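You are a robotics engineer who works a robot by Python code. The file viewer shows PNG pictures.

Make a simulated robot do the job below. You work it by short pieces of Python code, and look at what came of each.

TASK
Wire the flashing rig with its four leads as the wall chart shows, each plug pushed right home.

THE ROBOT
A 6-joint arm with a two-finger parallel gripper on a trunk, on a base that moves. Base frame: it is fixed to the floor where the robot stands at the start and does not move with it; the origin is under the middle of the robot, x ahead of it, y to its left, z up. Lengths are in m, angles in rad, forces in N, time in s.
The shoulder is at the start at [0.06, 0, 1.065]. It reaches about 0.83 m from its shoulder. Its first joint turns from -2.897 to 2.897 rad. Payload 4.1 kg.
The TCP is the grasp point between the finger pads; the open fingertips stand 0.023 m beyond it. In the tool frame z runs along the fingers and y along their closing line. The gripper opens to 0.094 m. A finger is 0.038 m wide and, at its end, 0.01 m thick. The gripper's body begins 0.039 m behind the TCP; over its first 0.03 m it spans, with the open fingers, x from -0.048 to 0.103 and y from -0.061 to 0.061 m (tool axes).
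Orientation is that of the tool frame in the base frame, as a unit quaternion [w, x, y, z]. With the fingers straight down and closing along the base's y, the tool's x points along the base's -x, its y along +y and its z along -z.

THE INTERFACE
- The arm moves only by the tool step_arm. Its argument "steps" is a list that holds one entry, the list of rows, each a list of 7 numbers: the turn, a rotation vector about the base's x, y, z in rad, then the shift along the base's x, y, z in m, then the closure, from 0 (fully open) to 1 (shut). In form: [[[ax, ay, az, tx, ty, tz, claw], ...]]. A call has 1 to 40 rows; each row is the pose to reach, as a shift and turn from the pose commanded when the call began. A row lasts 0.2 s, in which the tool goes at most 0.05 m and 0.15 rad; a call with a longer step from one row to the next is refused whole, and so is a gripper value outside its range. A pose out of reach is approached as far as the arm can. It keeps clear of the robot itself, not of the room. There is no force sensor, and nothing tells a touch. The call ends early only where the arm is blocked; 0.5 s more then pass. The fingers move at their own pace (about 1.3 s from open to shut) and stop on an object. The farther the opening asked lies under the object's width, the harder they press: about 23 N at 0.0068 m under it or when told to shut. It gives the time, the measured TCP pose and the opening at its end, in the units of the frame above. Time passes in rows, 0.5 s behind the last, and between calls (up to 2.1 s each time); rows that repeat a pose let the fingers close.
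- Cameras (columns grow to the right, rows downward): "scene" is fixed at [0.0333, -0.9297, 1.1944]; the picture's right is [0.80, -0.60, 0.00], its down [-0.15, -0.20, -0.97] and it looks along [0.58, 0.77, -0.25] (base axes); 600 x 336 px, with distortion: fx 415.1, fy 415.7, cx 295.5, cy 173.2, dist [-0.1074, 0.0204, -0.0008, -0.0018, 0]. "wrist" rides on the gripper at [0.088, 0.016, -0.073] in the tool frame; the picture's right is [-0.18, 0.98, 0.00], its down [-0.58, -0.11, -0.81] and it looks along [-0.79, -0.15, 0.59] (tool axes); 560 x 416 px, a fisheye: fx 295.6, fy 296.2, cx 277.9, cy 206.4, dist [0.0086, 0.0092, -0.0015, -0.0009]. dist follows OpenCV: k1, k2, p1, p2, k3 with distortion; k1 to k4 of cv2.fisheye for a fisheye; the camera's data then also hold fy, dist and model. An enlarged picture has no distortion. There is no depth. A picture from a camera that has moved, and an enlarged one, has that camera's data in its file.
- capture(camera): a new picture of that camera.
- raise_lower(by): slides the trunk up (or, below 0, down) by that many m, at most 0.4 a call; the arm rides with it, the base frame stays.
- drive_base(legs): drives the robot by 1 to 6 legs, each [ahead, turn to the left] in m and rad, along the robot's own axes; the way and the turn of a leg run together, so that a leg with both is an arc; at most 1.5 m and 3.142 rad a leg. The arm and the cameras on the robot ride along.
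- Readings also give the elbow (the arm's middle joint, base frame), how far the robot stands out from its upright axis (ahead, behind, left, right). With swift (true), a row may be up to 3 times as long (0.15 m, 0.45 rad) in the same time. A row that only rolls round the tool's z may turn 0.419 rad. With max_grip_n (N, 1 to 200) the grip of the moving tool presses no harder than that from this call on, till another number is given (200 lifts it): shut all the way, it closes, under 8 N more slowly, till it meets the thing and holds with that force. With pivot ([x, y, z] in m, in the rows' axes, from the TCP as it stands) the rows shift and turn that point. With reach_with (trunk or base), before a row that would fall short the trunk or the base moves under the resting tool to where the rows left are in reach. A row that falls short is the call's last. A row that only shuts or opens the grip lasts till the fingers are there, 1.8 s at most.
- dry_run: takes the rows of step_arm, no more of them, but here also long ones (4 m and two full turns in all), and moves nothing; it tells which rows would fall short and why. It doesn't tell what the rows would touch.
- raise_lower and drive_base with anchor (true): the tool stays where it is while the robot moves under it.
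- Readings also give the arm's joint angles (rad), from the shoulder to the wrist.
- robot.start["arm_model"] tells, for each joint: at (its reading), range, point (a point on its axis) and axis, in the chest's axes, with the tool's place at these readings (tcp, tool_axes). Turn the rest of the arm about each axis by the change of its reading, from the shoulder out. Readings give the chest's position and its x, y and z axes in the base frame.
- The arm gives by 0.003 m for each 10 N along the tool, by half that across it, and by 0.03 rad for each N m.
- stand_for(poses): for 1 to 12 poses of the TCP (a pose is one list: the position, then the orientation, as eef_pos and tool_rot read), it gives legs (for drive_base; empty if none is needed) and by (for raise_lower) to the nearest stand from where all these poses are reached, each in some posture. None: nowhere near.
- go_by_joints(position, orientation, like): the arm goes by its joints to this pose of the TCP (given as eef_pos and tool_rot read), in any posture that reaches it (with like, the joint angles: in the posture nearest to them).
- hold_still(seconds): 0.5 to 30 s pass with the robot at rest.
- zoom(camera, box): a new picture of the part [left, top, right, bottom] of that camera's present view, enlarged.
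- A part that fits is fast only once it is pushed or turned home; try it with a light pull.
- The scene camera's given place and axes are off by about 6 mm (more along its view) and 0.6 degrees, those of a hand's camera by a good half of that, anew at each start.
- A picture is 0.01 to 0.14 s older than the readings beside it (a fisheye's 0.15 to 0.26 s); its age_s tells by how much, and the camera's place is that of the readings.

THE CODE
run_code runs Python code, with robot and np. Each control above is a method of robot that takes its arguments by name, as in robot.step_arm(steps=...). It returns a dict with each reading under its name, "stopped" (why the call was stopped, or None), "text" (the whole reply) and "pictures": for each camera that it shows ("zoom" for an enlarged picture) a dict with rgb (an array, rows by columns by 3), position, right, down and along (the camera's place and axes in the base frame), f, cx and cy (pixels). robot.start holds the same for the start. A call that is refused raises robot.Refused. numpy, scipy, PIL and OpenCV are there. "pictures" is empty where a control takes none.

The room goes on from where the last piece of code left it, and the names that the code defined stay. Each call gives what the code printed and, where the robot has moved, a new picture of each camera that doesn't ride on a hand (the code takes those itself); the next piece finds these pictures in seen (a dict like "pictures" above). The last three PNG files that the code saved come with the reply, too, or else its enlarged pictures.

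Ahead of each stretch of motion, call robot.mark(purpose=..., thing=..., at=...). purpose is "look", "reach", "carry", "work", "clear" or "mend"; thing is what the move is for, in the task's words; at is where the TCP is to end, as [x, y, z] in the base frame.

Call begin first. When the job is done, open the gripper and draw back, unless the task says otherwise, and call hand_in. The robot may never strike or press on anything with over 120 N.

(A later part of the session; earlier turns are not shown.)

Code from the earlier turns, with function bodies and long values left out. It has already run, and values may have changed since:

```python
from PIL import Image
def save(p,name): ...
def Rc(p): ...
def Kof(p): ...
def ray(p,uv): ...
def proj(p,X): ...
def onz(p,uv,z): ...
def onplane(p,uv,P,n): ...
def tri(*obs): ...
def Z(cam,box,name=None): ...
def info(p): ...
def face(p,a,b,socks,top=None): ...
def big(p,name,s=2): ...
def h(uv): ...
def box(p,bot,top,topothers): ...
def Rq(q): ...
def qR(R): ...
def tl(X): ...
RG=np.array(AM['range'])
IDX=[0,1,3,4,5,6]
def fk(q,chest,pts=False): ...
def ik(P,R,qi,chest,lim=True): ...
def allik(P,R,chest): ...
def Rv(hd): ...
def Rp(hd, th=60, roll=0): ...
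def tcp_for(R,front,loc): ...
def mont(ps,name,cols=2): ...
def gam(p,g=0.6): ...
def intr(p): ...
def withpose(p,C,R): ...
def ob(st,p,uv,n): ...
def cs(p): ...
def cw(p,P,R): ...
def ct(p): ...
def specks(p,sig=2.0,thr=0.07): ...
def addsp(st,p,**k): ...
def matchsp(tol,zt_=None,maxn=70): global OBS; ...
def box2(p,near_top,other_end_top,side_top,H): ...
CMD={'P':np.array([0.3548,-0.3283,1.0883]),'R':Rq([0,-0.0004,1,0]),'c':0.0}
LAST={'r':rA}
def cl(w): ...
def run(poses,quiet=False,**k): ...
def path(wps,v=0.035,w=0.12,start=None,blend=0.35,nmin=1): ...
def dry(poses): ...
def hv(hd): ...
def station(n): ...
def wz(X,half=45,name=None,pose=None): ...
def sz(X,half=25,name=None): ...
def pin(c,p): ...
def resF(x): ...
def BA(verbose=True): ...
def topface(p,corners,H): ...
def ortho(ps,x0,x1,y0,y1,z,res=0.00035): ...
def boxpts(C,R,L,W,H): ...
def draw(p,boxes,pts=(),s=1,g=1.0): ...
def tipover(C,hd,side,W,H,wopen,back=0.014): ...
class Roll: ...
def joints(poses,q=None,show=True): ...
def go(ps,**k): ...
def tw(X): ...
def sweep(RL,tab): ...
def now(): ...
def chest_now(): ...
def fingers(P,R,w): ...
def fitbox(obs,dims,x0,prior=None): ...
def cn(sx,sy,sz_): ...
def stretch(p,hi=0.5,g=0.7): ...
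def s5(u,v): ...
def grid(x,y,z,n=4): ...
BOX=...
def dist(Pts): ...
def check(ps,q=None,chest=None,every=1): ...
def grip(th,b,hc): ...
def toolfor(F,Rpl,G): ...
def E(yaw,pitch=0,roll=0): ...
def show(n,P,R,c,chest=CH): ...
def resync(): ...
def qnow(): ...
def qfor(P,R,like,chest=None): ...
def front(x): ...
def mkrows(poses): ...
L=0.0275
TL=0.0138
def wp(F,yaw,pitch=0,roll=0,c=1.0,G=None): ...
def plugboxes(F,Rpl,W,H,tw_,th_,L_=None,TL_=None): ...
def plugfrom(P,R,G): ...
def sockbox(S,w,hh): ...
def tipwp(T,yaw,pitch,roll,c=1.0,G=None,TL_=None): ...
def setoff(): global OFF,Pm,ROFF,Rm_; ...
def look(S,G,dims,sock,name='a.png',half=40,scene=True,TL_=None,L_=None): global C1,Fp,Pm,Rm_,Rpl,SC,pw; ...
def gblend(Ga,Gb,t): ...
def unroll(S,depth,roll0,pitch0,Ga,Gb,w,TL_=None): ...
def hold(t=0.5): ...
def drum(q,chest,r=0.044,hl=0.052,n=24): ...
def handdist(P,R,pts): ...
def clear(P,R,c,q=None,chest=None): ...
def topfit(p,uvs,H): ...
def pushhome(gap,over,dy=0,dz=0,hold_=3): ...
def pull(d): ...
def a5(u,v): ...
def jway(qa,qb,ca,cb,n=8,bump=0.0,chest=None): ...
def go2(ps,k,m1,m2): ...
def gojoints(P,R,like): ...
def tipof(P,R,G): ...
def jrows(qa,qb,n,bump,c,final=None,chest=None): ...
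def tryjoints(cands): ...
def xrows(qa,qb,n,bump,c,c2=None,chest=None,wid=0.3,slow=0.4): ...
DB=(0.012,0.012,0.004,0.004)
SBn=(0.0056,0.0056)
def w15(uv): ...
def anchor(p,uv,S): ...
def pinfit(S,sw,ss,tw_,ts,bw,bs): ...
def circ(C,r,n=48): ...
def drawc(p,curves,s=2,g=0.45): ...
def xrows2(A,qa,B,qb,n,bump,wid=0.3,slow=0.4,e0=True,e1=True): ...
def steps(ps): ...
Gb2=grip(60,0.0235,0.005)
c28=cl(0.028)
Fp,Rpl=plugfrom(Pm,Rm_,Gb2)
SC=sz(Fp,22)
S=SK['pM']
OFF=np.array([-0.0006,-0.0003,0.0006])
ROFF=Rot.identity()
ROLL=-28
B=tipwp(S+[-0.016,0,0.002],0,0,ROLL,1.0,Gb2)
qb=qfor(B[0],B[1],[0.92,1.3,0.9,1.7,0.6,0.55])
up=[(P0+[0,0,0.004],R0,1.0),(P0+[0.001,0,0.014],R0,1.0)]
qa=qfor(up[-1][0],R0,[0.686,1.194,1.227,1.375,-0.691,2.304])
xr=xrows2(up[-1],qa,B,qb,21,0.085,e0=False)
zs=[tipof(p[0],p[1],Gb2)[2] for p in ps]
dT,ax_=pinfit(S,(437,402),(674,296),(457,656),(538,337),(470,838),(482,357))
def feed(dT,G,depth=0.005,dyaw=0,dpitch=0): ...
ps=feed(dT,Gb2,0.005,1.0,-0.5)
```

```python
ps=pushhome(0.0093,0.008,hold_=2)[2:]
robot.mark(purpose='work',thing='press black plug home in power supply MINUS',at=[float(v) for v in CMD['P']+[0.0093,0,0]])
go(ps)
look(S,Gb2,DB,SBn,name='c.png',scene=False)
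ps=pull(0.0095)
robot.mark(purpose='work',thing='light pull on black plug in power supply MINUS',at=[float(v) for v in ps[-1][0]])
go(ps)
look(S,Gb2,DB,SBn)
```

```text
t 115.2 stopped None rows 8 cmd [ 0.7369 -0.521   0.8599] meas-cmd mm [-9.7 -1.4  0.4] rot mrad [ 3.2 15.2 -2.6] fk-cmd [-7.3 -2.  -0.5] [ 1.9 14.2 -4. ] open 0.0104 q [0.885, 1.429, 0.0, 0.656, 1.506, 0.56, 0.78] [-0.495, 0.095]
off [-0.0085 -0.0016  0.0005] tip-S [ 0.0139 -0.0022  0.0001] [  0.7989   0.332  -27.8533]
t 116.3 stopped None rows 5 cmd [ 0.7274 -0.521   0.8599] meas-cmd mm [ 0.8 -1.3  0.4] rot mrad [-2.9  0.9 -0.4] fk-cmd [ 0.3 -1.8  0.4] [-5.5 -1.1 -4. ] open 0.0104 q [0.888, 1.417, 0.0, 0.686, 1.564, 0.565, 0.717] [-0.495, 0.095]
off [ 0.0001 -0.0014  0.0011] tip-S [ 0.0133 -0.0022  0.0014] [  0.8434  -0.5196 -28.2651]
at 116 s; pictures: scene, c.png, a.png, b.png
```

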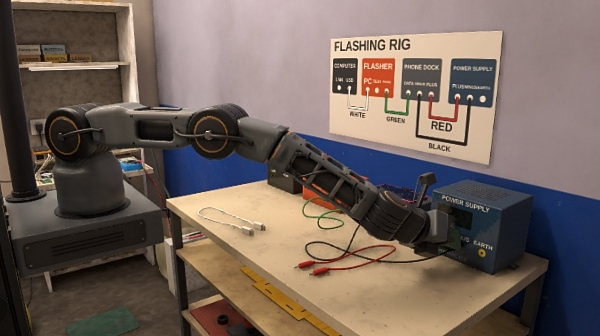

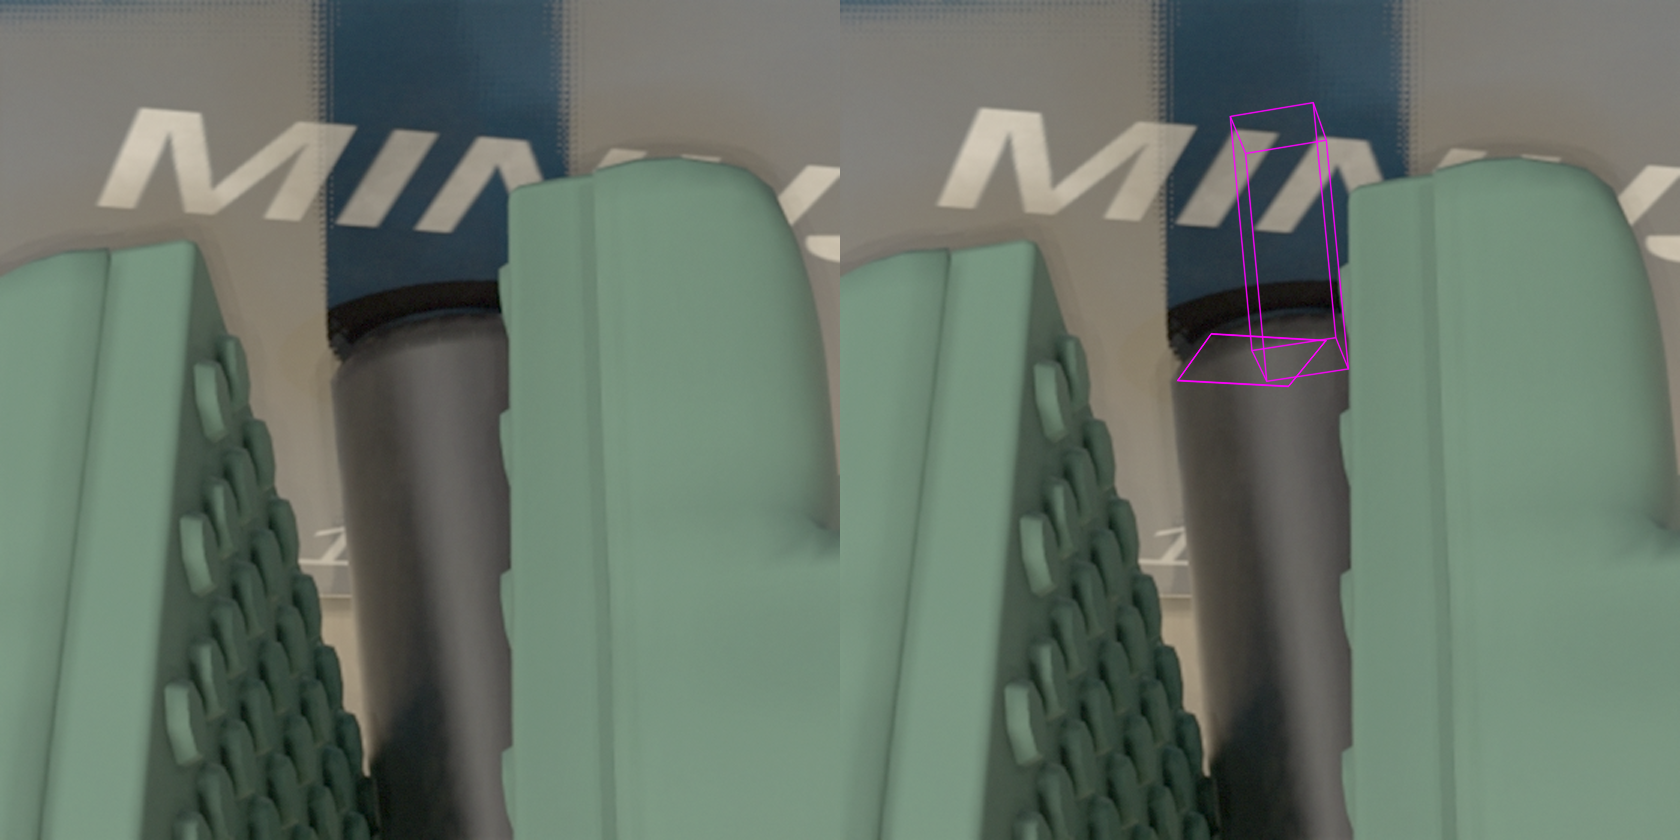

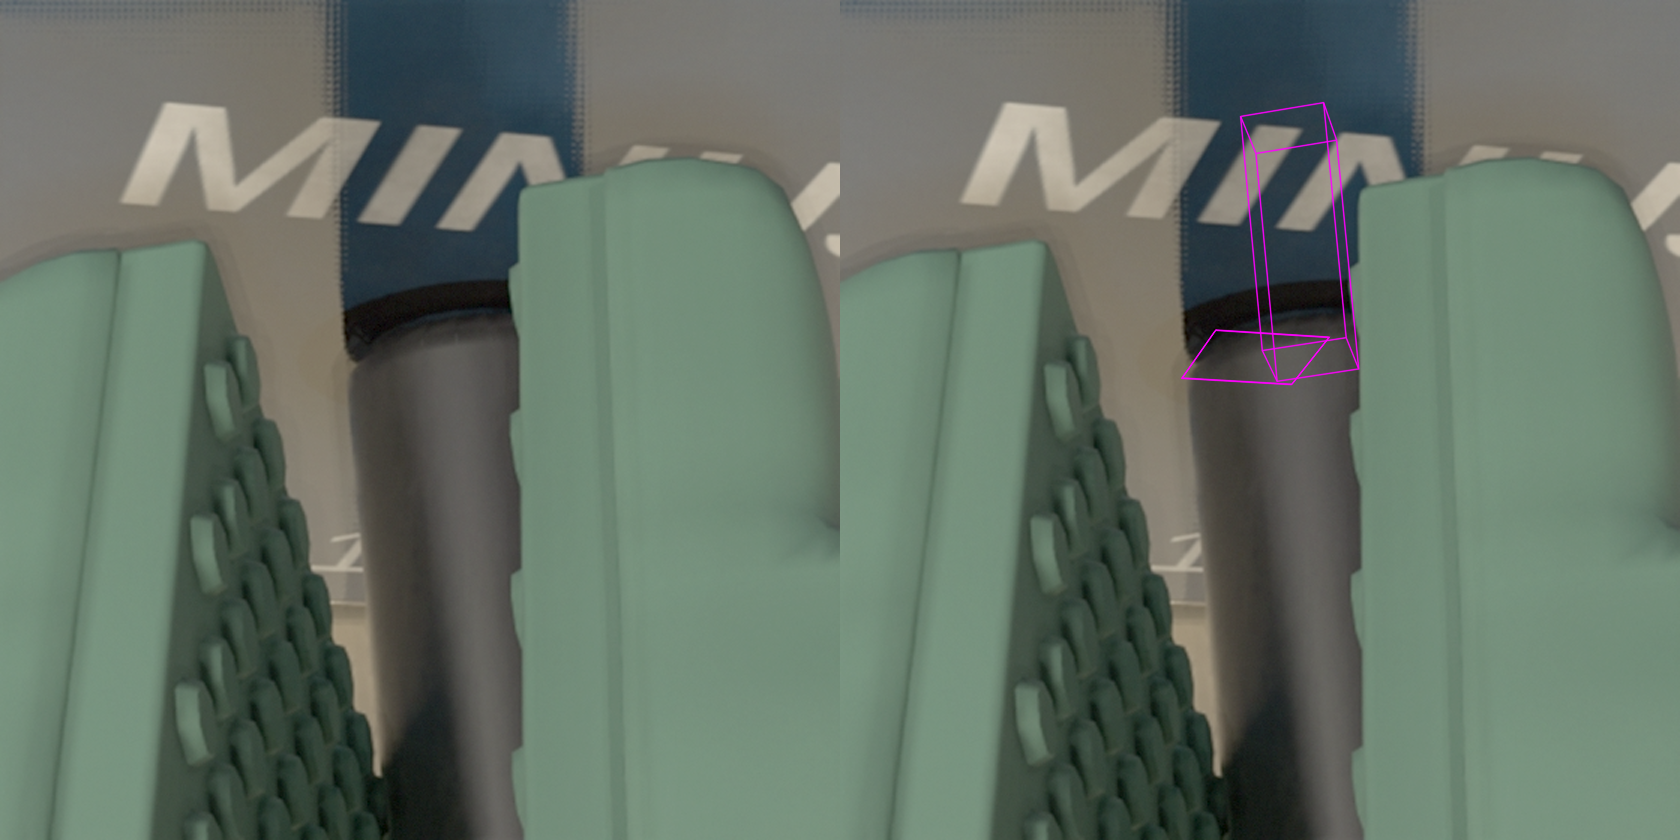

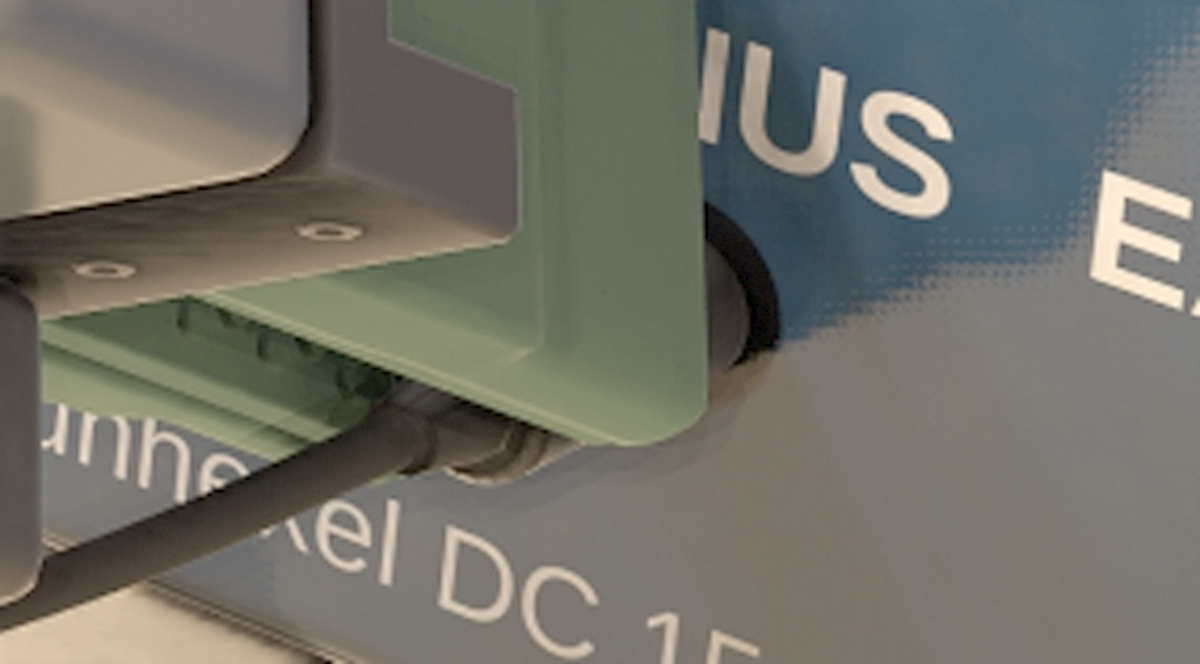

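```python
So=Z('scene',[270,190,470,300]);Image.fromarray(draw(cs(So),[],s=2.5,g=0.8)).save('a.png')
Sr=Z('scene',[290,253,340,281]);Image.fromarray(draw(cs(Sr),[],s=2,g=0.7)).save('b.png')
```

```text
at 116 s; pictures: a.png, b.png
```

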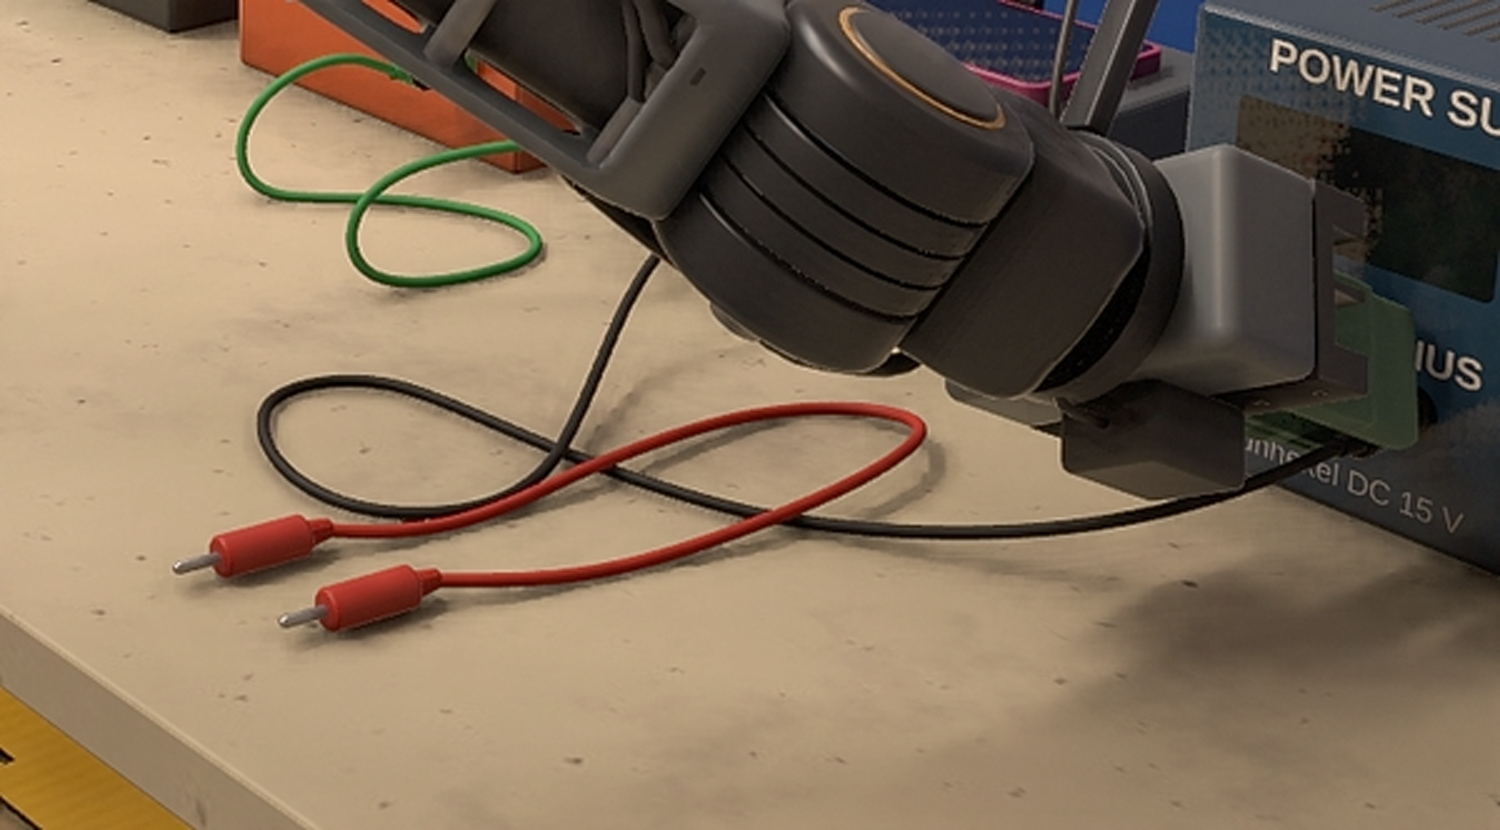

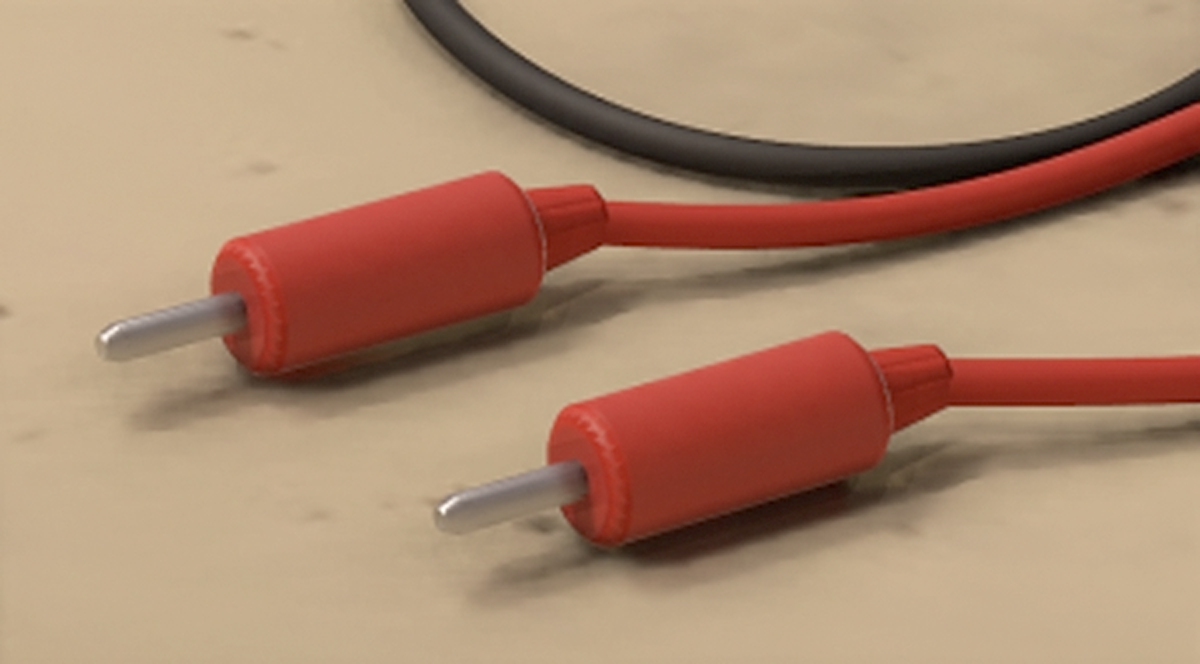

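```python
p=cs(Sr);RED={}
for n,(t_,b_) in {'r1':((102,344),(594,216)),'r2':((440,516),(939,377))}.items():
    tp=onz(p,h(t_),0.806);rr=onz(p,h(b_),0.806);d=tp-rr;hd=np.degrees(np.arctan2(d[1],d[0]));F=tp-E(hd).apply([TL,0,0]);RED[n]=(F,hd);print(n,tp,np.linalg.norm(d),hd,F)
def cyl(F,Rpl,r,x0,x1):
    a=np.linspace(0,2*np.pi,33);return [(F+Rpl.apply(np.c_[0*a+x,r*np.cos(a),r*np.sin(a)]),(0,255,255)) for x in (x0,x1)]
Image.fromarray(drawc(p,sum([cyl(F,E(hd),0.006,0,-L)+cyl(F,E(hd),0.002,0,TL-0.002) for F,hd in RED.values()],[]),2,0.7)).save('b.png')
for n,(F,hd) in RED.items():
    P,R=toolfor(F,E(hd),Gb2);show(n,P,R,c28,chest_now())
# cable traces
po=cs(So);h25=lambda uv:(np.array(uv,float)+0.5)/2.5-0.5
redpts=np.array([onz(po,h25(u),0.804) for u in [(335,530),(400,532),(460,520),(520,497),(580,472),(660,440),(740,417),(830,408),(900,414),(921,432),(890,465),(830,497),(770,519),(700,543),(620,567),(540,578),(440,579)]])
print(np.round(redpts,3),np.linalg.norm(np.diff(redpts,axis=0),axis=1).sum())
blk=np.array([onz(po,h25(u),0.803) for u in [(540,475),(480,503),(400,514),(330,500),(275,462),(263,420),(300,388),(360,380),(440,400),(520,433),(600,468),(700,500),(800,522),(900,532)]]);print(np.round(blk,3))
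```

```text
r1 [ 0.4728 -0.3453  0.806 ] 0.04894194677175407 171.36996318447225 [ 0.4864 -0.3474  0.806 ]
r2 [ 0.4771 -0.3857  0.806 ] 0.04904691642851563 171.7024322657312 [ 0.4907 -0.3877  0.806 ]
r1 [ 0.65  1.45  0.69 -0.47  1.96 -0.45] [(1.0, 'finger', 'table'), (10.4, 'block', 'table'), (26.4, 'rail', 'table'), (34.2, 'body', 'table')]
r1 [ 0.65  1.45  0.69  2.68 -1.96  2.69] [(1.0, 'finger', 'table'), (10.4, 'block', 'table'), (26.4, 'rail', 'table'), (34.2, 'body', 'table')]
[[ 0.524 -0.351  0.804]
 [ 0.538 -0.363  0.804]
 [ 0.556 -0.368  0.804]
 [ 0.58  -0.368  0.804]
 [ 0.605 -0.367  0.804]
 [ 0.639 -0.366  0.804]
 [ 0.67  -0.369  0.804]
 [ 0.696 -0.381  0.804]
 [ 0.71  -0.397  0.804]
 [ 0.705 -0.409  0.804]
 [ 0.68  -0.418  0.804]
 [ 0.65  -0.421  0.804]
 [ 0.626 -0.42   0.804]
 [ 0.6   -0.418  0.804]
 [ 0.572 -0.415  0.804]
 [ 0.551 -0.406  0.804]
 [ 0.529 -0.39   0.804]] 0.3993199972973882
[[ 0.595 -0.36   0.803]
 [ 0.569 -0.362  0.803]
 [ 0.547 -0.353  0.803]
 [ 0.536 -0.335  0.803]
 [ 0.539 -0.306  0.803]
 [ 0.554 -0.282  0.803]
 [ 0.578 -0.27   0.803]
 [ 0.597 -0.277  0.803]
 [ 0.607 -0.303  0.803]
 [ 0.61  -0.335  0.803]
 [ 0.613 -0.367  0.803]
 [ 0.621 -0.399  0.803]
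 [ 0.633 -0.425  0.803]
 [ 0.651 -0.447  0.803]]
at 116 s; pictures: b.png
```

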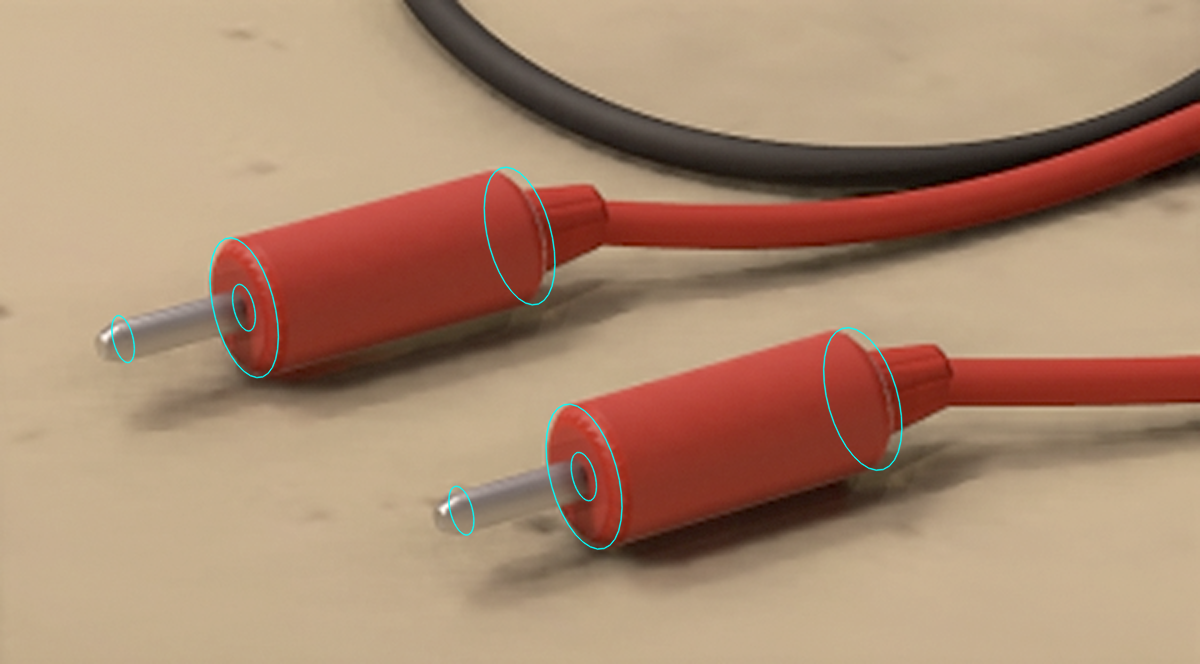

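```python
print(RG[IDX],BOX)
print(LAST['r']['text'])
for n,(F,hd) in RED.items():
  for dz in (0,-0.08):
    for th,b in ((60,0.0235),(57,0.024),(54,0.025)):
        for roll in (0,8,-8):
            P,R=toolfor(F,E(hd,0,roll),grip(th,b,0.005));ch=chest_now()+[0,0,dz]
            q,e=ik(P,R,[0.65,1.45,0,0.69,-0.47,1.96,-0.45],ch);print(n,dz,th,roll,np.round(q[IDX],2),round(e,4),clear(P,R,c28,q,ch)[:2])
```

```text
[[-2.8623  2.8623]
 [-1.4661  2.0595]
 [ 0.0349  2.5656]
 [-2.8623  2.8623]
 [-2.0071  2.0071]
 [-3.002   3.002 ]] {'computer': (0.763, 0.885, 0.043, 0.19, 0.894), 'flasher': (0.763, 0.885, -0.173, -0.002, 0.883), 'dock': (0.763, 0.885, -0.396, -0.228, 0.897), 'psu': (0.762, 0.91, -0.612, -0.452, 0.938), 'wall': (0.93, 2, -2, 2, 3)}
time_s: 116.3
eef_pos: [0.7282, -0.5223, 0.8603]
tool_rot: [0.207, 0.837, 0.128, 0.49]
opening: 0.0104
joint angles: [0.888, 1.417, 0.0, 0.686, 1.564, 0.565, 0.717]
elbow: [0.3768, -0.2425, 1.0745]
joints allow a turn about the tool's z of: [2.269, -3.665]
trunk travel left (down, up): [-0.495, 0.095]
robot x, y, heading: [0.1181, -0.0006, 0.001]
stands out: [0.636, 0.255, 0.268, 0.568]
chest position: [0.1209, 0.0006, 1.064]
chest axes: [[1.0, 0.0023, -0.0001], [-0.0023, 1.0, 0.0003], [0.0001, -0.0003, 1.0]]
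r1 0 60 0 [ 0.65  1.45  0.69 -0.47  1.96 -0.45] 0.0 [(1.0, 'finger', 'table'), (10.4, 'block', 'table')]
r1 0 60 8 [ 0.63  1.41  0.77 -0.51  1.9  -0.32] 0.0 [(-2.3, 'finger', 'table'), (7.4, 'block', 'table')]
r1 0 60 -8 [ 0.67  1.48  0.61 -0.43  2.01 -0.59] 0.0023 [(-2.3, 'finger', 'table'), (7.4, 'block', 'table')]
r1 0 57 0 [ 0.66  1.39  0.77 -0.44  1.88 -0.44] 0.0 [(1.0, 'finger', 'table'), (14.2, 'block', 'table')]
r1 0 57 8 [ 0.63  1.36  0.85 -0.49  1.82 -0.3 ] 0.0 [(-2.3, 'finger', 'table'), (11.2, 'block', 'table')]
r1 0 57 -8 [ 0.68  1.45  0.67 -0.4   1.96 -0.57] 0.0 [(-2.3, 'finger', 'table'), (11.2, 'block', 'table')]
r1 0 54 0 [ 0.66  1.35  0.84 -0.42  1.81 -0.42] 0.0 [(1.0, 'finger', 'table'), (18.1, 'block', 'table')]
r1 0 54 8 [ 0.64  1.31  0.92 -0.48  1.75 -0.29] 0.0 [(-2.3, 'finger', 'table'), (15.0, 'block', 'table')]
r1 0 54 -8 [ 0.69  1.4   0.74 -0.37  1.88 -0.56] 0.0 [(-2.3, 'finger', 'table'), (15.0, 'block', 'table')]
r1 -0.08 60 0 [ 0.65  1.24  0.84 -0.48  2.   -0.48] 0.0 [(1.0, 'finger', 'table'), (10.4, 'block', 'table')]
r1 -0.08 60 8 [ 0.63  1.21  0.91 -0.52  1.95 -0.35] 0.0 [(-2.3, 'finger', 'table'), (7.4, 'block', 'table')]
r1 -0.08 60 -8 [ 0.67  1.24  0.83 -0.43  2.01 -0.59] 0.0066 [(-2.3, 'finger', 'table'), (7.4, 'block', 'table')]
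r1 -0.08 57 0 [ 0.66  1.2   0.9  -0.45  1.94 -0.47] 0.0 [(1.0, 'finger', 'table'), (14.2, 'block', 'table')]
r1 -0.08 57 8 [ 0.63  1.17  0.97 -0.5   1.89 -0.34] 0.0 [(-2.3, 'finger', 'table'), (11.2, 'block', 'table')]
r1 -0.08 57 -8 [ 0.68  1.24  0.82 -0.41  2.   -0.59] 0.0 [(-2.3, 'finger', 'table'), (11.2, 'block', 'table')]
r1 -0.08 54 0 [ 0.66  1.16  0.95 -0.43  1.88 -0.46] 0.0 [(1.0, 'finger', 'table'), (18.1, 'block', 'table')]
r1 -0.08 54 8 [ 0.64  1.13  1.02 -0.48  1.82 -0.33] 0.0 [(-2.3, 'finger', 'table'), (15.0, 'block', 'table')]
r1 -0.08 54 -8 [ 0.69  1.2   0.87 -0.38  1.95 -0.58] 0.0 [(-2.3, 'finger', 'table'), (15.0, 'block', 'table')]
r2 0 60 0 [ 0.69  1.56  0.44 -0.54  2.01 -0.57] 0.0116 [(1.0, 'finger', 'table'), (10.4, 'block', 'table')]
r2 0 60 8 [ 0.68  1.57  0.43 -0.59  2.01 -0.46] 0.0048 [(-2.3, 'finger', 'table'), (7.4, 'block', 'table')]
r2 0 60 -8 [ 0.71  1.55  0.46 -0.49  2.01 -0.67] 0.0193 [(-2.3, 'finger', 'table'), (7.4, 'block', 'table')]
r2 0 57 0 [ 0.7   1.57  0.41 -0.52  2.01 -0.57] 0.005 [(1.0, 'finger', 'table'), (14.2, 'block', 'table')]
r2 0 57 8 [ 0.68  1.54  0.47 -0.56  1.97 -0.44] 0.0 [(-2.3, 'finger', 'table'), (11.2, 'block', 'table')]
r2 0 57 -8 [ 0.72  1.55  0.43 -0.46  2.01 -0.67] 0.0132 [(-2.3, 'finger', 'table'), (11.2, 'block', 'table')]
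r2 0 54 0 [ 0.71  1.55  0.42 -0.49  1.98 -0.56] 0.0 [(1.0, 'finger', 'table'), (18.1, 'block', 'table')]
r2 0 54 8 [ 0.68  1.46  0.61 -0.53  1.87 -0.41] 0.0 [(-2.3, 'finger', 'table'), (15.0, 'block', 'table')]
r2 0 54 -8 [ 0.73  1.56  0.4  -0.44  2.01 -0.67] 0.0074 [(-2.3, 'finger', 'table'), (15.0, 'block', 'table')]
r2 -0.08 60 0 [ 0.69  1.32  0.68 -0.54  2.01 -0.57] 0.0125 [(1.0, 'finger', 'table'), (10.4, 'block', 'table')]
r2 -0.08 60 8 [ 0.68  1.32  0.68 -0.59  2.01 -0.46] 0.0051 [(-2.3, 'finger', 'table'), (7.4, 'block', 'table')]
r2 -0.08 60 -8 [ 0.71  1.31  0.69 -0.5   2.01 -0.68] 0.0207 [(-2.3, 'finger', 'table'), (7.4, 'block', 'table')]
r2 -0.08 57 0 [ 0.7   1.32  0.65 -0.52  2.01 -0.57] 0.0055 [(1.0, 'finger', 'table'), (14.2, 'block', 'table')]
r2 -0.08 57 8 [ 0.68  1.31  0.69 -0.57  1.98 -0.46] 0.0 [(-2.3, 'finger', 'table'), (11.2, 'block', 'table')]
r2 -0.08 57 -8 [ 0.72  1.31  0.66 -0.47  2.01 -0.68] 0.0143 [(-2.3, 'finger', 'table'), (11.2, 'block', 'table')]
r2 -0.08 54 0 [ 0.71  1.32  0.64 -0.49  1.99 -0.57] 0.0 [(1.0, 'finger', 'table'), (18.1, 'block', 'table')]
r2 -0.08 54 8 [ 0.68  1.26  0.76 -0.54  1.91 -0.43] 0.0 [(-2.3, 'finger', 'table'), (15.0, 'block', 'table')]
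r2 -0.08 54 -8 [ 0.73  1.32  0.64 -0.44  2.01 -0.68] 0.0082 [(-2.3, 'finger', 'table'), (15.0, 'block', 'table')]
at 116 s; pictures: none, as the robot has not moved
```

```python
Gr1=grip(57,0.024,0.005)
Fr1,hr1=RED['r1'];Fr1=Fr1+[0.0005,0,0]
Pg,Rg=toolfor(Fr1,E(hr1),Gr1);Hv=(Pg+[0,0,0.022],Rg,c28)
qb=qfor(Hv[0],Rg,[0.66,1.39,0.77,-0.44,1.88,-0.44]);print(qb)
P0=CMD['P'].copy();R0=CMD['R'];upv=E(0,0,ROLL).apply([0,0,1]);print(upv)
A=(P0+upv*0.028+[-0.015,0,0],R0,c28);qa=qfor(A[0],R0,[0.888,1.417,0.686,1.564,0.565,0.717])
mid=jway(qa,qb,c28,c28,n=7,bump=0.10)
ps=[(P0,R0,c28)]+path([A]+mid+[Hv],v=0.03,w=0.135,start=(P0,R0,c28),blend=0.45)
ps.append(ps[-1]);print(len(ps))
steps(ps);check(ps,every=2);dry(ps)
```

```text
[ 0.6571  1.3353  0.      0.8147 -0.443   1.8919 -0.4422]
[0.     0.4695 0.8829]
29
[(0, 0.0), (7, 0.0), (20, 0.01), (16, 0.11), (15, 0.13), (15, 0.13), (14, 0.13), (14, 0.13), (14, 0.13), (14, 0.13), (13, 0.13), (14, 0.13), (14, 0.13), (14, 0.13), (15, 0.13), (15, 0.13), (16, 0.13), (16, 0.13), (16, 0.13), (16, 0.13), (16, 0.13), (16, 0.13), (15, 0.13), (14, 0.13), (14, 0.13), (13, 0.13), (10, 0.1), (3, 0.03), (0, 0.0)]
0 [ 0.727 -0.521  0.86 ] [0.89 1.41 0.7  1.57 0.57 0.72] dq 0.01   [(5.0, 'finger', 'psu'), (24.0, 'finger', 'table')]
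2 [ 0.715 -0.509  0.881] [0.89 1.27 0.91 1.67 0.58 0.57] dq 0.15   [(17.1, 'finger', 'psu'), (45.2, 'finger', 'table')]
4 [ 0.722 -0.481  0.891] [0.88 1.23 0.95 1.55 0.68 0.48] dq 0.08   [(7.0, 'finger', 'psu'), (54.1, 'finger', 'table')]
6 [ 0.728 -0.452  0.896] [0.86 1.22 0.93 1.38 0.78 0.41] dq 0.08   [(-0.0, 'finger', 'psu'), (31.7, 'finger', 'dock')]
8 [ 0.728 -0.425  0.896] [0.85 1.2  0.92 1.21 0.88 0.33] dq 0.08   [(5.9, 'finger', 'psu'), (16.1, 'finger', 'dock')]
10 [ 0.721 -0.399  0.892] [0.83 1.2  0.9  1.04 0.98 0.26] dq 0.09   [(8.8, 'finger', 'dock'), (34.8, 'rail', 'psu')]
12 [ 0.707 -0.377  0.884] [0.81 1.19 0.89 0.87 1.09 0.18] dq 0.09   [(19.1, 'finger', 'dock'), (47.0, 'finger', 'table')]
14 [ 0.687 -0.359  0.874] [0.79 1.2  0.87 0.7  1.2  0.1 ] dq 0.09   [(37.6, 'finger', 'table'), (38.7, 'finger', 'dock')]
16 [ 0.662 -0.346  0.862] [0.77 1.2  0.86 0.52 1.31 0.02] dq 0.09   [(26.9, 'finger', 'table'), (58.5, 'rail', 'dock')]
18 [ 0.633 -0.339  0.852] [ 0.75  1.22  0.84  0.33  1.43 -0.07] dq 0.09   [(17.6, 'finger', 'table'), (63.2, 'rail', 'table')]
20 [ 0.601 -0.337  0.844] [ 0.72  1.24  0.83  0.15  1.55 -0.16] dq 0.09   [(10.8, 'finger', 'table'), (57.6, 'rail', 'table')]
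22 [ 0.571 -0.34   0.841] [ 0.7   1.27  0.82 -0.04  1.67 -0.25] dq 0.10   [(8.9, 'finger', 'table'), (49.0, 'block', 'table')]
24 [ 0.543 -0.345  0.844] [ 0.68  1.31  0.8  -0.24  1.79 -0.34] dq 0.10   [(13.3, 'finger', 'table'), (41.4, 'block', 'table')]
26 [ 0.522 -0.351  0.851] [ 0.66  1.33  0.81 -0.42  1.88 -0.43] dq 0.08   [(21.7, 'finger', 'table'), (36.9, 'block', 'table')]
28 [ 0.52  -0.352  0.851] [ 0.66  1.34  0.81 -0.44  1.89 -0.44] dq 0.00   [(23.0, 'finger', 'table'), (36.2, 'block', 'table')]
every row is in reach
at 116 s; pictures: scene
```

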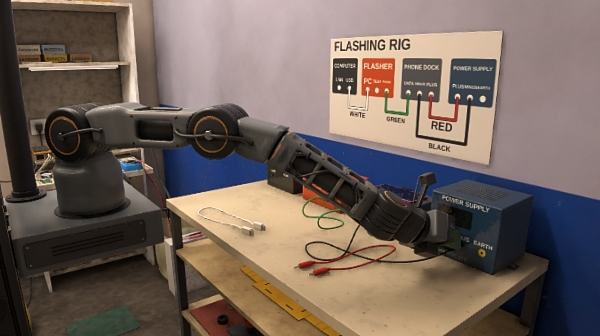

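```python
def arch(A,qa,B,qb,ctrl,n=7):
    """turn as by the joints, place along a Bezier curve; returns inner waypoints"""
    from math import comb
    C=[A[0]]+[np.array(c,float) for c in ctrl]+[B[0]];m=len(C)-1;out=[]
    for t in np.linspace(0,1,n+1)[1:-1]:
        R=fk(np.array(qa)+(np.array(qb)-qa)*t,chest_now())[1]
        out.append((sum(comb(m,i)*t**i*(1-t)**(m-i)*C[i] for i in range(m+1)),R,A[2]+(B[2]-A[2])*t))
    return out
mid=arch(A,qa,Hv,qb,[[0.64,-0.45,0.91],[0.55,-0.36,0.90]])
ps=[(P0,R0,c28)]+path([A]+mid+[Hv],v=0.03,w=0.135,start=(P0,R0,c28),blend=0.45)
ps.append(ps[-1]);print(len(ps))
steps(ps);check(ps,every=2);dry(ps)
```

```text
29
[(0, 0.0), (7, 0.0), (20, 0.01), (14, 0.11), (11, 0.13), (11, 0.13), (11, 0.13), (11, 0.13), (12, 0.13), (12, 0.13), (12, 0.13), (12, 0.13), (12, 0.13), (12, 0.13), (12, 0.13), (12, 0.13), (12, 0.13), (11, 0.13), (11, 0.13), (11, 0.13), (11, 0.13), (10, 0.13), (10, 0.13), (10, 0.13), (9, 0.13), (9, 0.13), (7, 0.1), (2, 0.03), (0, 0.0)]
0 [ 0.727 -0.521  0.86 ] [0.89 1.41 0.7  1.57 0.57 0.72] dq 0.01   [(5.0, 'finger', 'psu'), (24.0, 'finger', 'table')]
2 [ 0.714 -0.509  0.881] [0.89 1.27 0.91 1.67 0.58 0.57] dq 0.15   [(18.0, 'finger', 'psu'), (44.8, 'finger', 'table')]
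4 [ 0.697 -0.495  0.889] [0.93 1.22 0.97 1.51 0.72 0.49] dq 0.10   [(31.9, 'finger', 'psu'), (51.8, 'finger', 'table')]
6 [ 0.68  -0.48   0.893] [0.95 1.2  0.97 1.32 0.86 0.42] dq 0.09   [(46.7, 'finger', 'psu'), (55.0, 'finger', 'table')]
8 [ 0.662 -0.466  0.896] [0.97 1.19 0.94 1.14 1.   0.35] dq 0.09   [(57.4, 'finger', 'table'), (64.4, 'finger', 'psu')]
10 [ 0.645 -0.45   0.897] [0.98 1.18 0.9  0.96 1.14 0.27] dq 0.09   [(59.2, 'finger', 'table'), (82.7, 'rail', 'table')]
12 [ 0.627 -0.435  0.898] [0.97 1.19 0.86 0.8  1.27 0.19] dq 0.08   [(59.9, 'finger', 'table'), (89.2, 'rail', 'table')]
14 [ 0.609 -0.419  0.896] [0.95 1.19 0.82 0.63 1.4  0.1 ] dq 0.08   [(59.5, 'finger', 'table'), (94.5, 'rail', 'table')]
16 [ 0.592 -0.404  0.894] [ 0.92  1.2   0.79  0.47  1.52 -0.01] dq 0.08   [(57.7, 'finger', 'table'), (97.6, 'rail', 'table')]
18 [ 0.575 -0.39   0.889] [ 0.87  1.2   0.78  0.3   1.62 -0.11] dq 0.09   [(54.2, 'finger', 'table'), (97.4, 'rail', 'table')]
20 [ 0.559 -0.377  0.883] [ 0.82  1.21  0.79  0.12  1.7  -0.21] dq 0.09   [(49.2, 'finger', 'table'), (93.4, 'rail', 'table')]
22 [ 0.544 -0.366  0.875] [ 0.77  1.23  0.8  -0.07  1.76 -0.3 ] dq 0.09   [(42.2, 'finger', 'table'), (79.7, 'block', 'table')]
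24 [ 0.531 -0.358  0.864] [ 0.71  1.27  0.81 -0.25  1.83 -0.38] dq 0.09   [(33.3, 'finger', 'table'), (60.1, 'block', 'table')]
26 [ 0.521 -0.353  0.853] [ 0.66  1.33  0.81 -0.42  1.89 -0.43] dq 0.07   [(24.3, 'finger', 'table'), (39.3, 'block', 'table')]
28 [ 0.52  -0.352  0.851] [ 0.66  1.34  0.81 -0.44  1.89 -0.44] dq 0.00   [(23.0, 'finger', 'table'), (36.2, 'block', 'table')]
every row is in reach
at 116 s; pictures: scene
```

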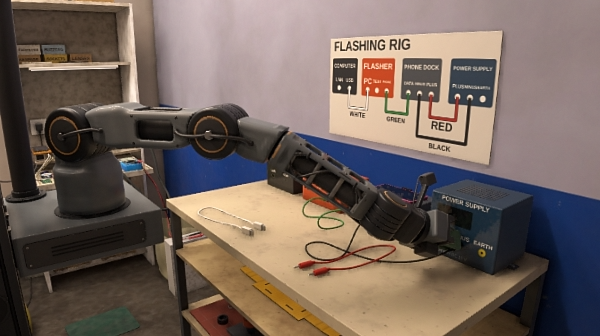

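```python
robot.mark(purpose='clear',thing='black plug in power supply MINUS',at=[float(v) for v in A[0]])
r=go(ps[:1],quiet=True);print(r['opening'],r['time_s'])
robot.mark(purpose='reach',thing='first plug of the red lead',at=[float(v) for v in Pg])
go(ps[1:])
Pm,Rm_=now();print(Pm-CMD['P'],(Rm_*CMD['R'].inv()).as_rotvec())
C1=wz(Fr1+E(hr1).apply([-0.008,0,0]),55,pose=(Pm,Rm_));pw=cw(C1,Pm,Rm_)
Image.fromarray(draw(pw,plugboxes(Fr1,E(hr1),*DB),s=1.5,g=0.6)).save('a.png')
So=Z('scene',[270,190,470,300]);Image.fromarray(draw(cs(So),[],s=2.5,g=0.8)).save('b.png')
```

```text
0.0273 117.1
t 122.9 stopped None rows 28 cmd [ 0.5195 -0.3523  0.8515] meas-cmd mm [-0.7  0.4  0.1] rot mrad [-4.1  1.   0.2] fk-cmd [ 0.1 -0.6  0.5] [-4.7 -1.  -3.2] open 0.0273 q [0.658, 1.335, 0.0, 0.813, -0.443, 1.892, -0.438] [-0.495, 0.095]
[-0.0006 -0.0001  0.001 ] [-0.0045 -0.0004 -0.002 ]
at 123 s; pictures: scene, a.png, b.png
```

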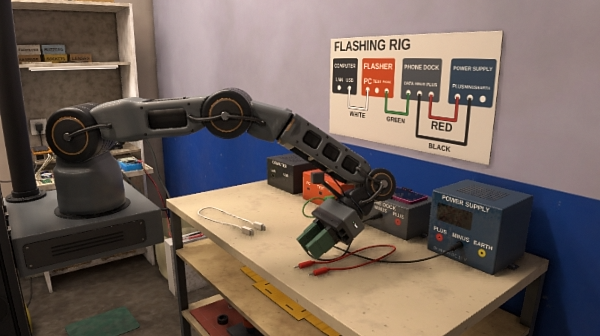

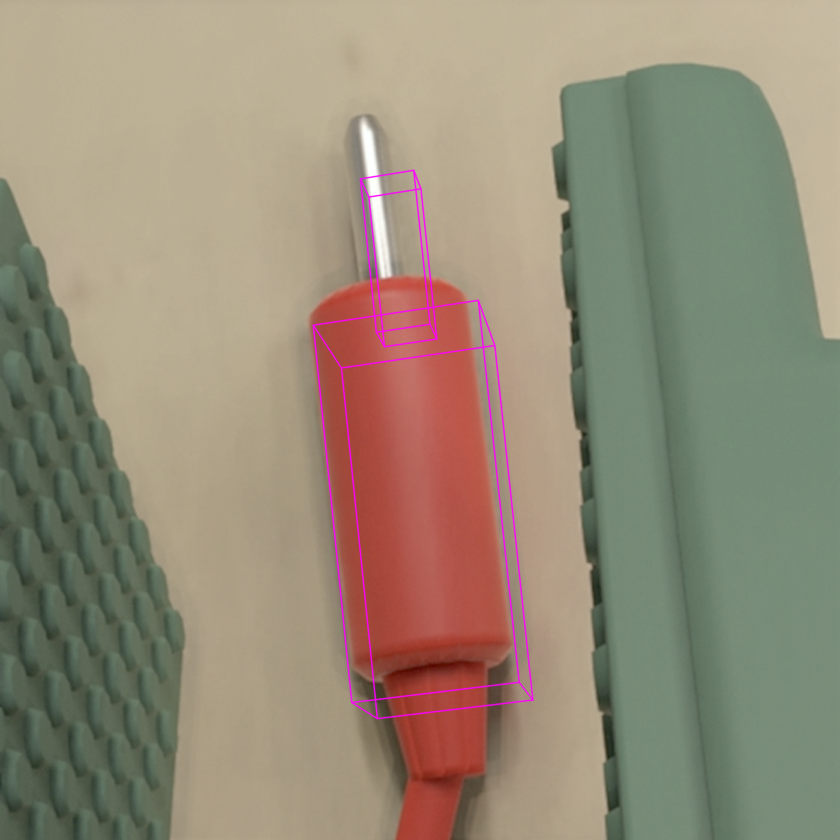

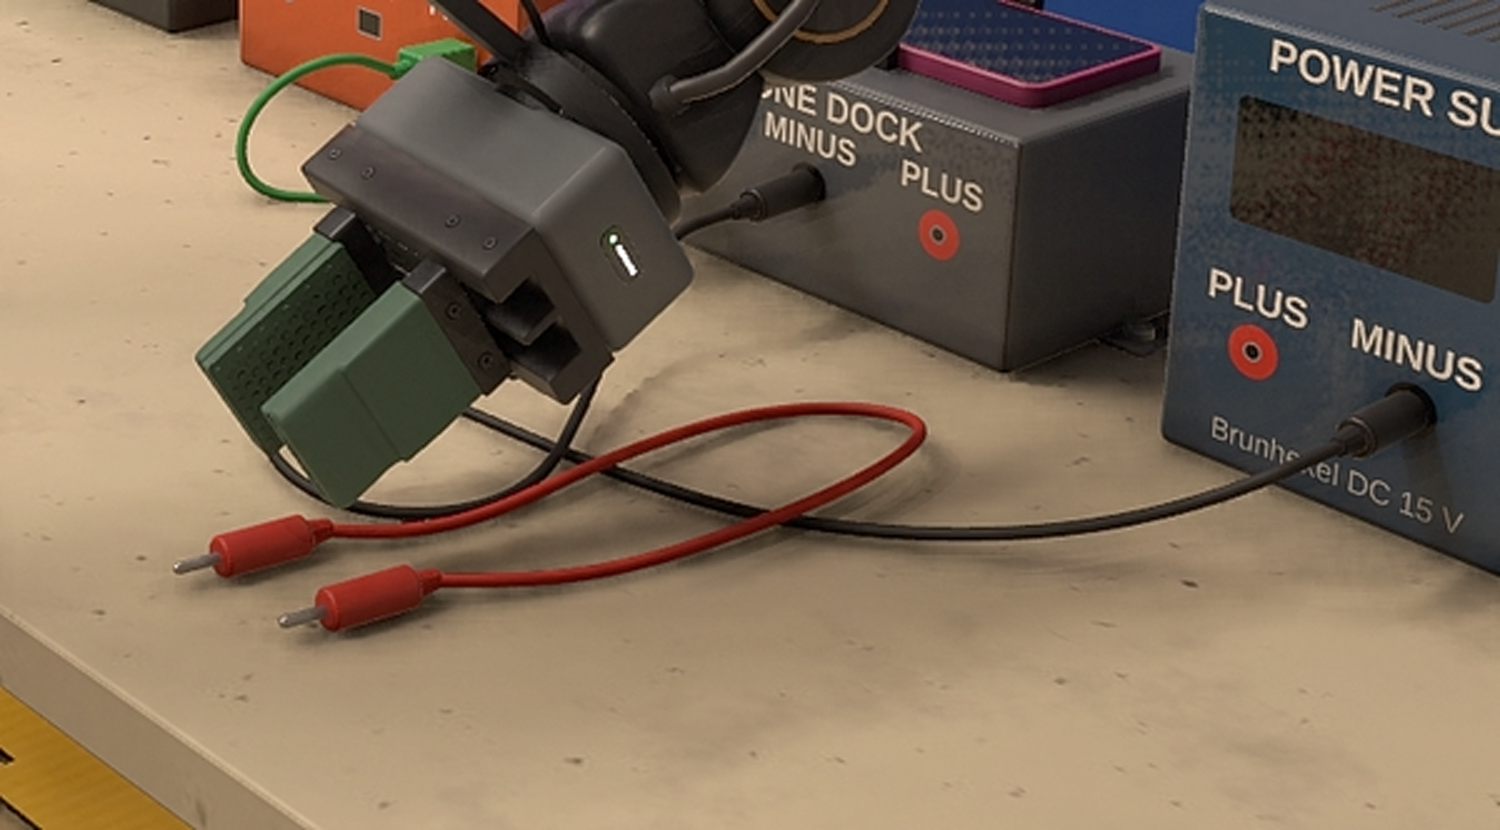

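```python
def regrasp(tip,rear,G,thing,cw_=c28):
    global Pg,Rg
    tp=onz(pw,w15(tip),0.806);rr=onz(pw,w15(rear),0.806)
    d=tp-rr;hd=np.degrees(np.arctan2(d[1],d[0]));print(tp,rr,np.linalg.norm(d),hd)
    F=tp-E(hd).apply([TL,0,0]);setoff()
    Pg,Rg=toolfor(F,E(hd),G);Pg=Pg-OFF*[1,1,0.5];Rg=ROFF.inv()*Rg;print(F,Pg-CMD['P'])
    return path([(Pg,Rg,cw_)],v=0.009)+[(Pg,Rg,1.0)]
def afterg(G):
    global Pm,Rm_,Fp,Rpl,C1,pw,SC
    Pm,Rm_=now();print(Pm-CMD['P'],(Rm_*CMD['R'].inv()).as_rotvec())
    Fp,Rpl=plugfrom(Pm,Rm_,G)
    C1=wz(Fp+Rpl.apply([-0.002,0,0]),55,pose=(Pm,Rm_));pw=cw(C1,Pm,Rm_)
    Image.fromarray(draw(pw,plugboxes(Fp,Rpl,*DB),s=1.5,g=0.6)).save('a.png')
    SC=sz(Fp,22);Image.fromarray(draw(cs(SC),plugboxes(Fp,Rpl,*DB)[1:],s=2,g=0.7)).save('b.png')
print(tri((pw,w15((364,116))),(cs(Sr),h((102,344)))))
ps=regrasp((364,116),(434,664),Gr1,'')
check(ps,every=2)
robot.mark(purpose='reach',thing='first plug of the red lead',at=[float(v) for v in Pg])
go(ps);afterg(Gr1)
```

```text
(array([ 0.471 , -0.3466,  0.8073]), [0.0007, 0.0007])
[ 0.4699 -0.3463  0.806 ] [ 0.5113 -0.3516  0.806 ] 0.041741930613030574 172.67585367301984
[ 0.4836 -0.348   0.806 ] [-0.0027  0.0002 -0.0225]
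0 [ 0.519 -0.352  0.85 ] [ 0.66  1.34  0.81 -0.44  1.89 -0.44] dq 0.00   [(21.1, 'finger', 'table'), (34.4, 'block', 'table')]
2 [ 0.518 -0.352  0.836] [ 0.66  1.36  0.81 -0.45  1.87 -0.45] dq 0.01   [(7.9, 'finger', 'table'), (21.1, 'block', 'table')]
4 [ 0.517 -0.352  0.829] [ 0.65  1.38  0.8  -0.45  1.86 -0.45] dq 0.00   [(0.4, 'finger', 'table'), (13.6, 'block', 'table')]
5 [ 0.517 -0.352  0.829] [ 0.65  1.38  0.8  -0.45  1.86 -0.45] dq 0.00   [(0.4, 'finger', 'table'), (13.6, 'block', 'table')]
t 124.8 stopped None rows 6 cmd [ 0.5168 -0.3522  0.829 ] meas-cmd mm [ 0.2  1.4 -1.4] rot mrad [ 2.3  5.1 -0.6] fk-cmd [ 0.8  0.3 -0.6] [ 1.   2.6 -1.8] open 0.0108 q [0.654, 1.384, 0.0, 0.794, -0.454, 1.864, -0.449] [-0.495, 0.095]
[ 0.0002  0.0009 -0.0002] [ 0.0014  0.0034 -0.0014]
at 125 s; pictures: scene, a.png, b.png
```

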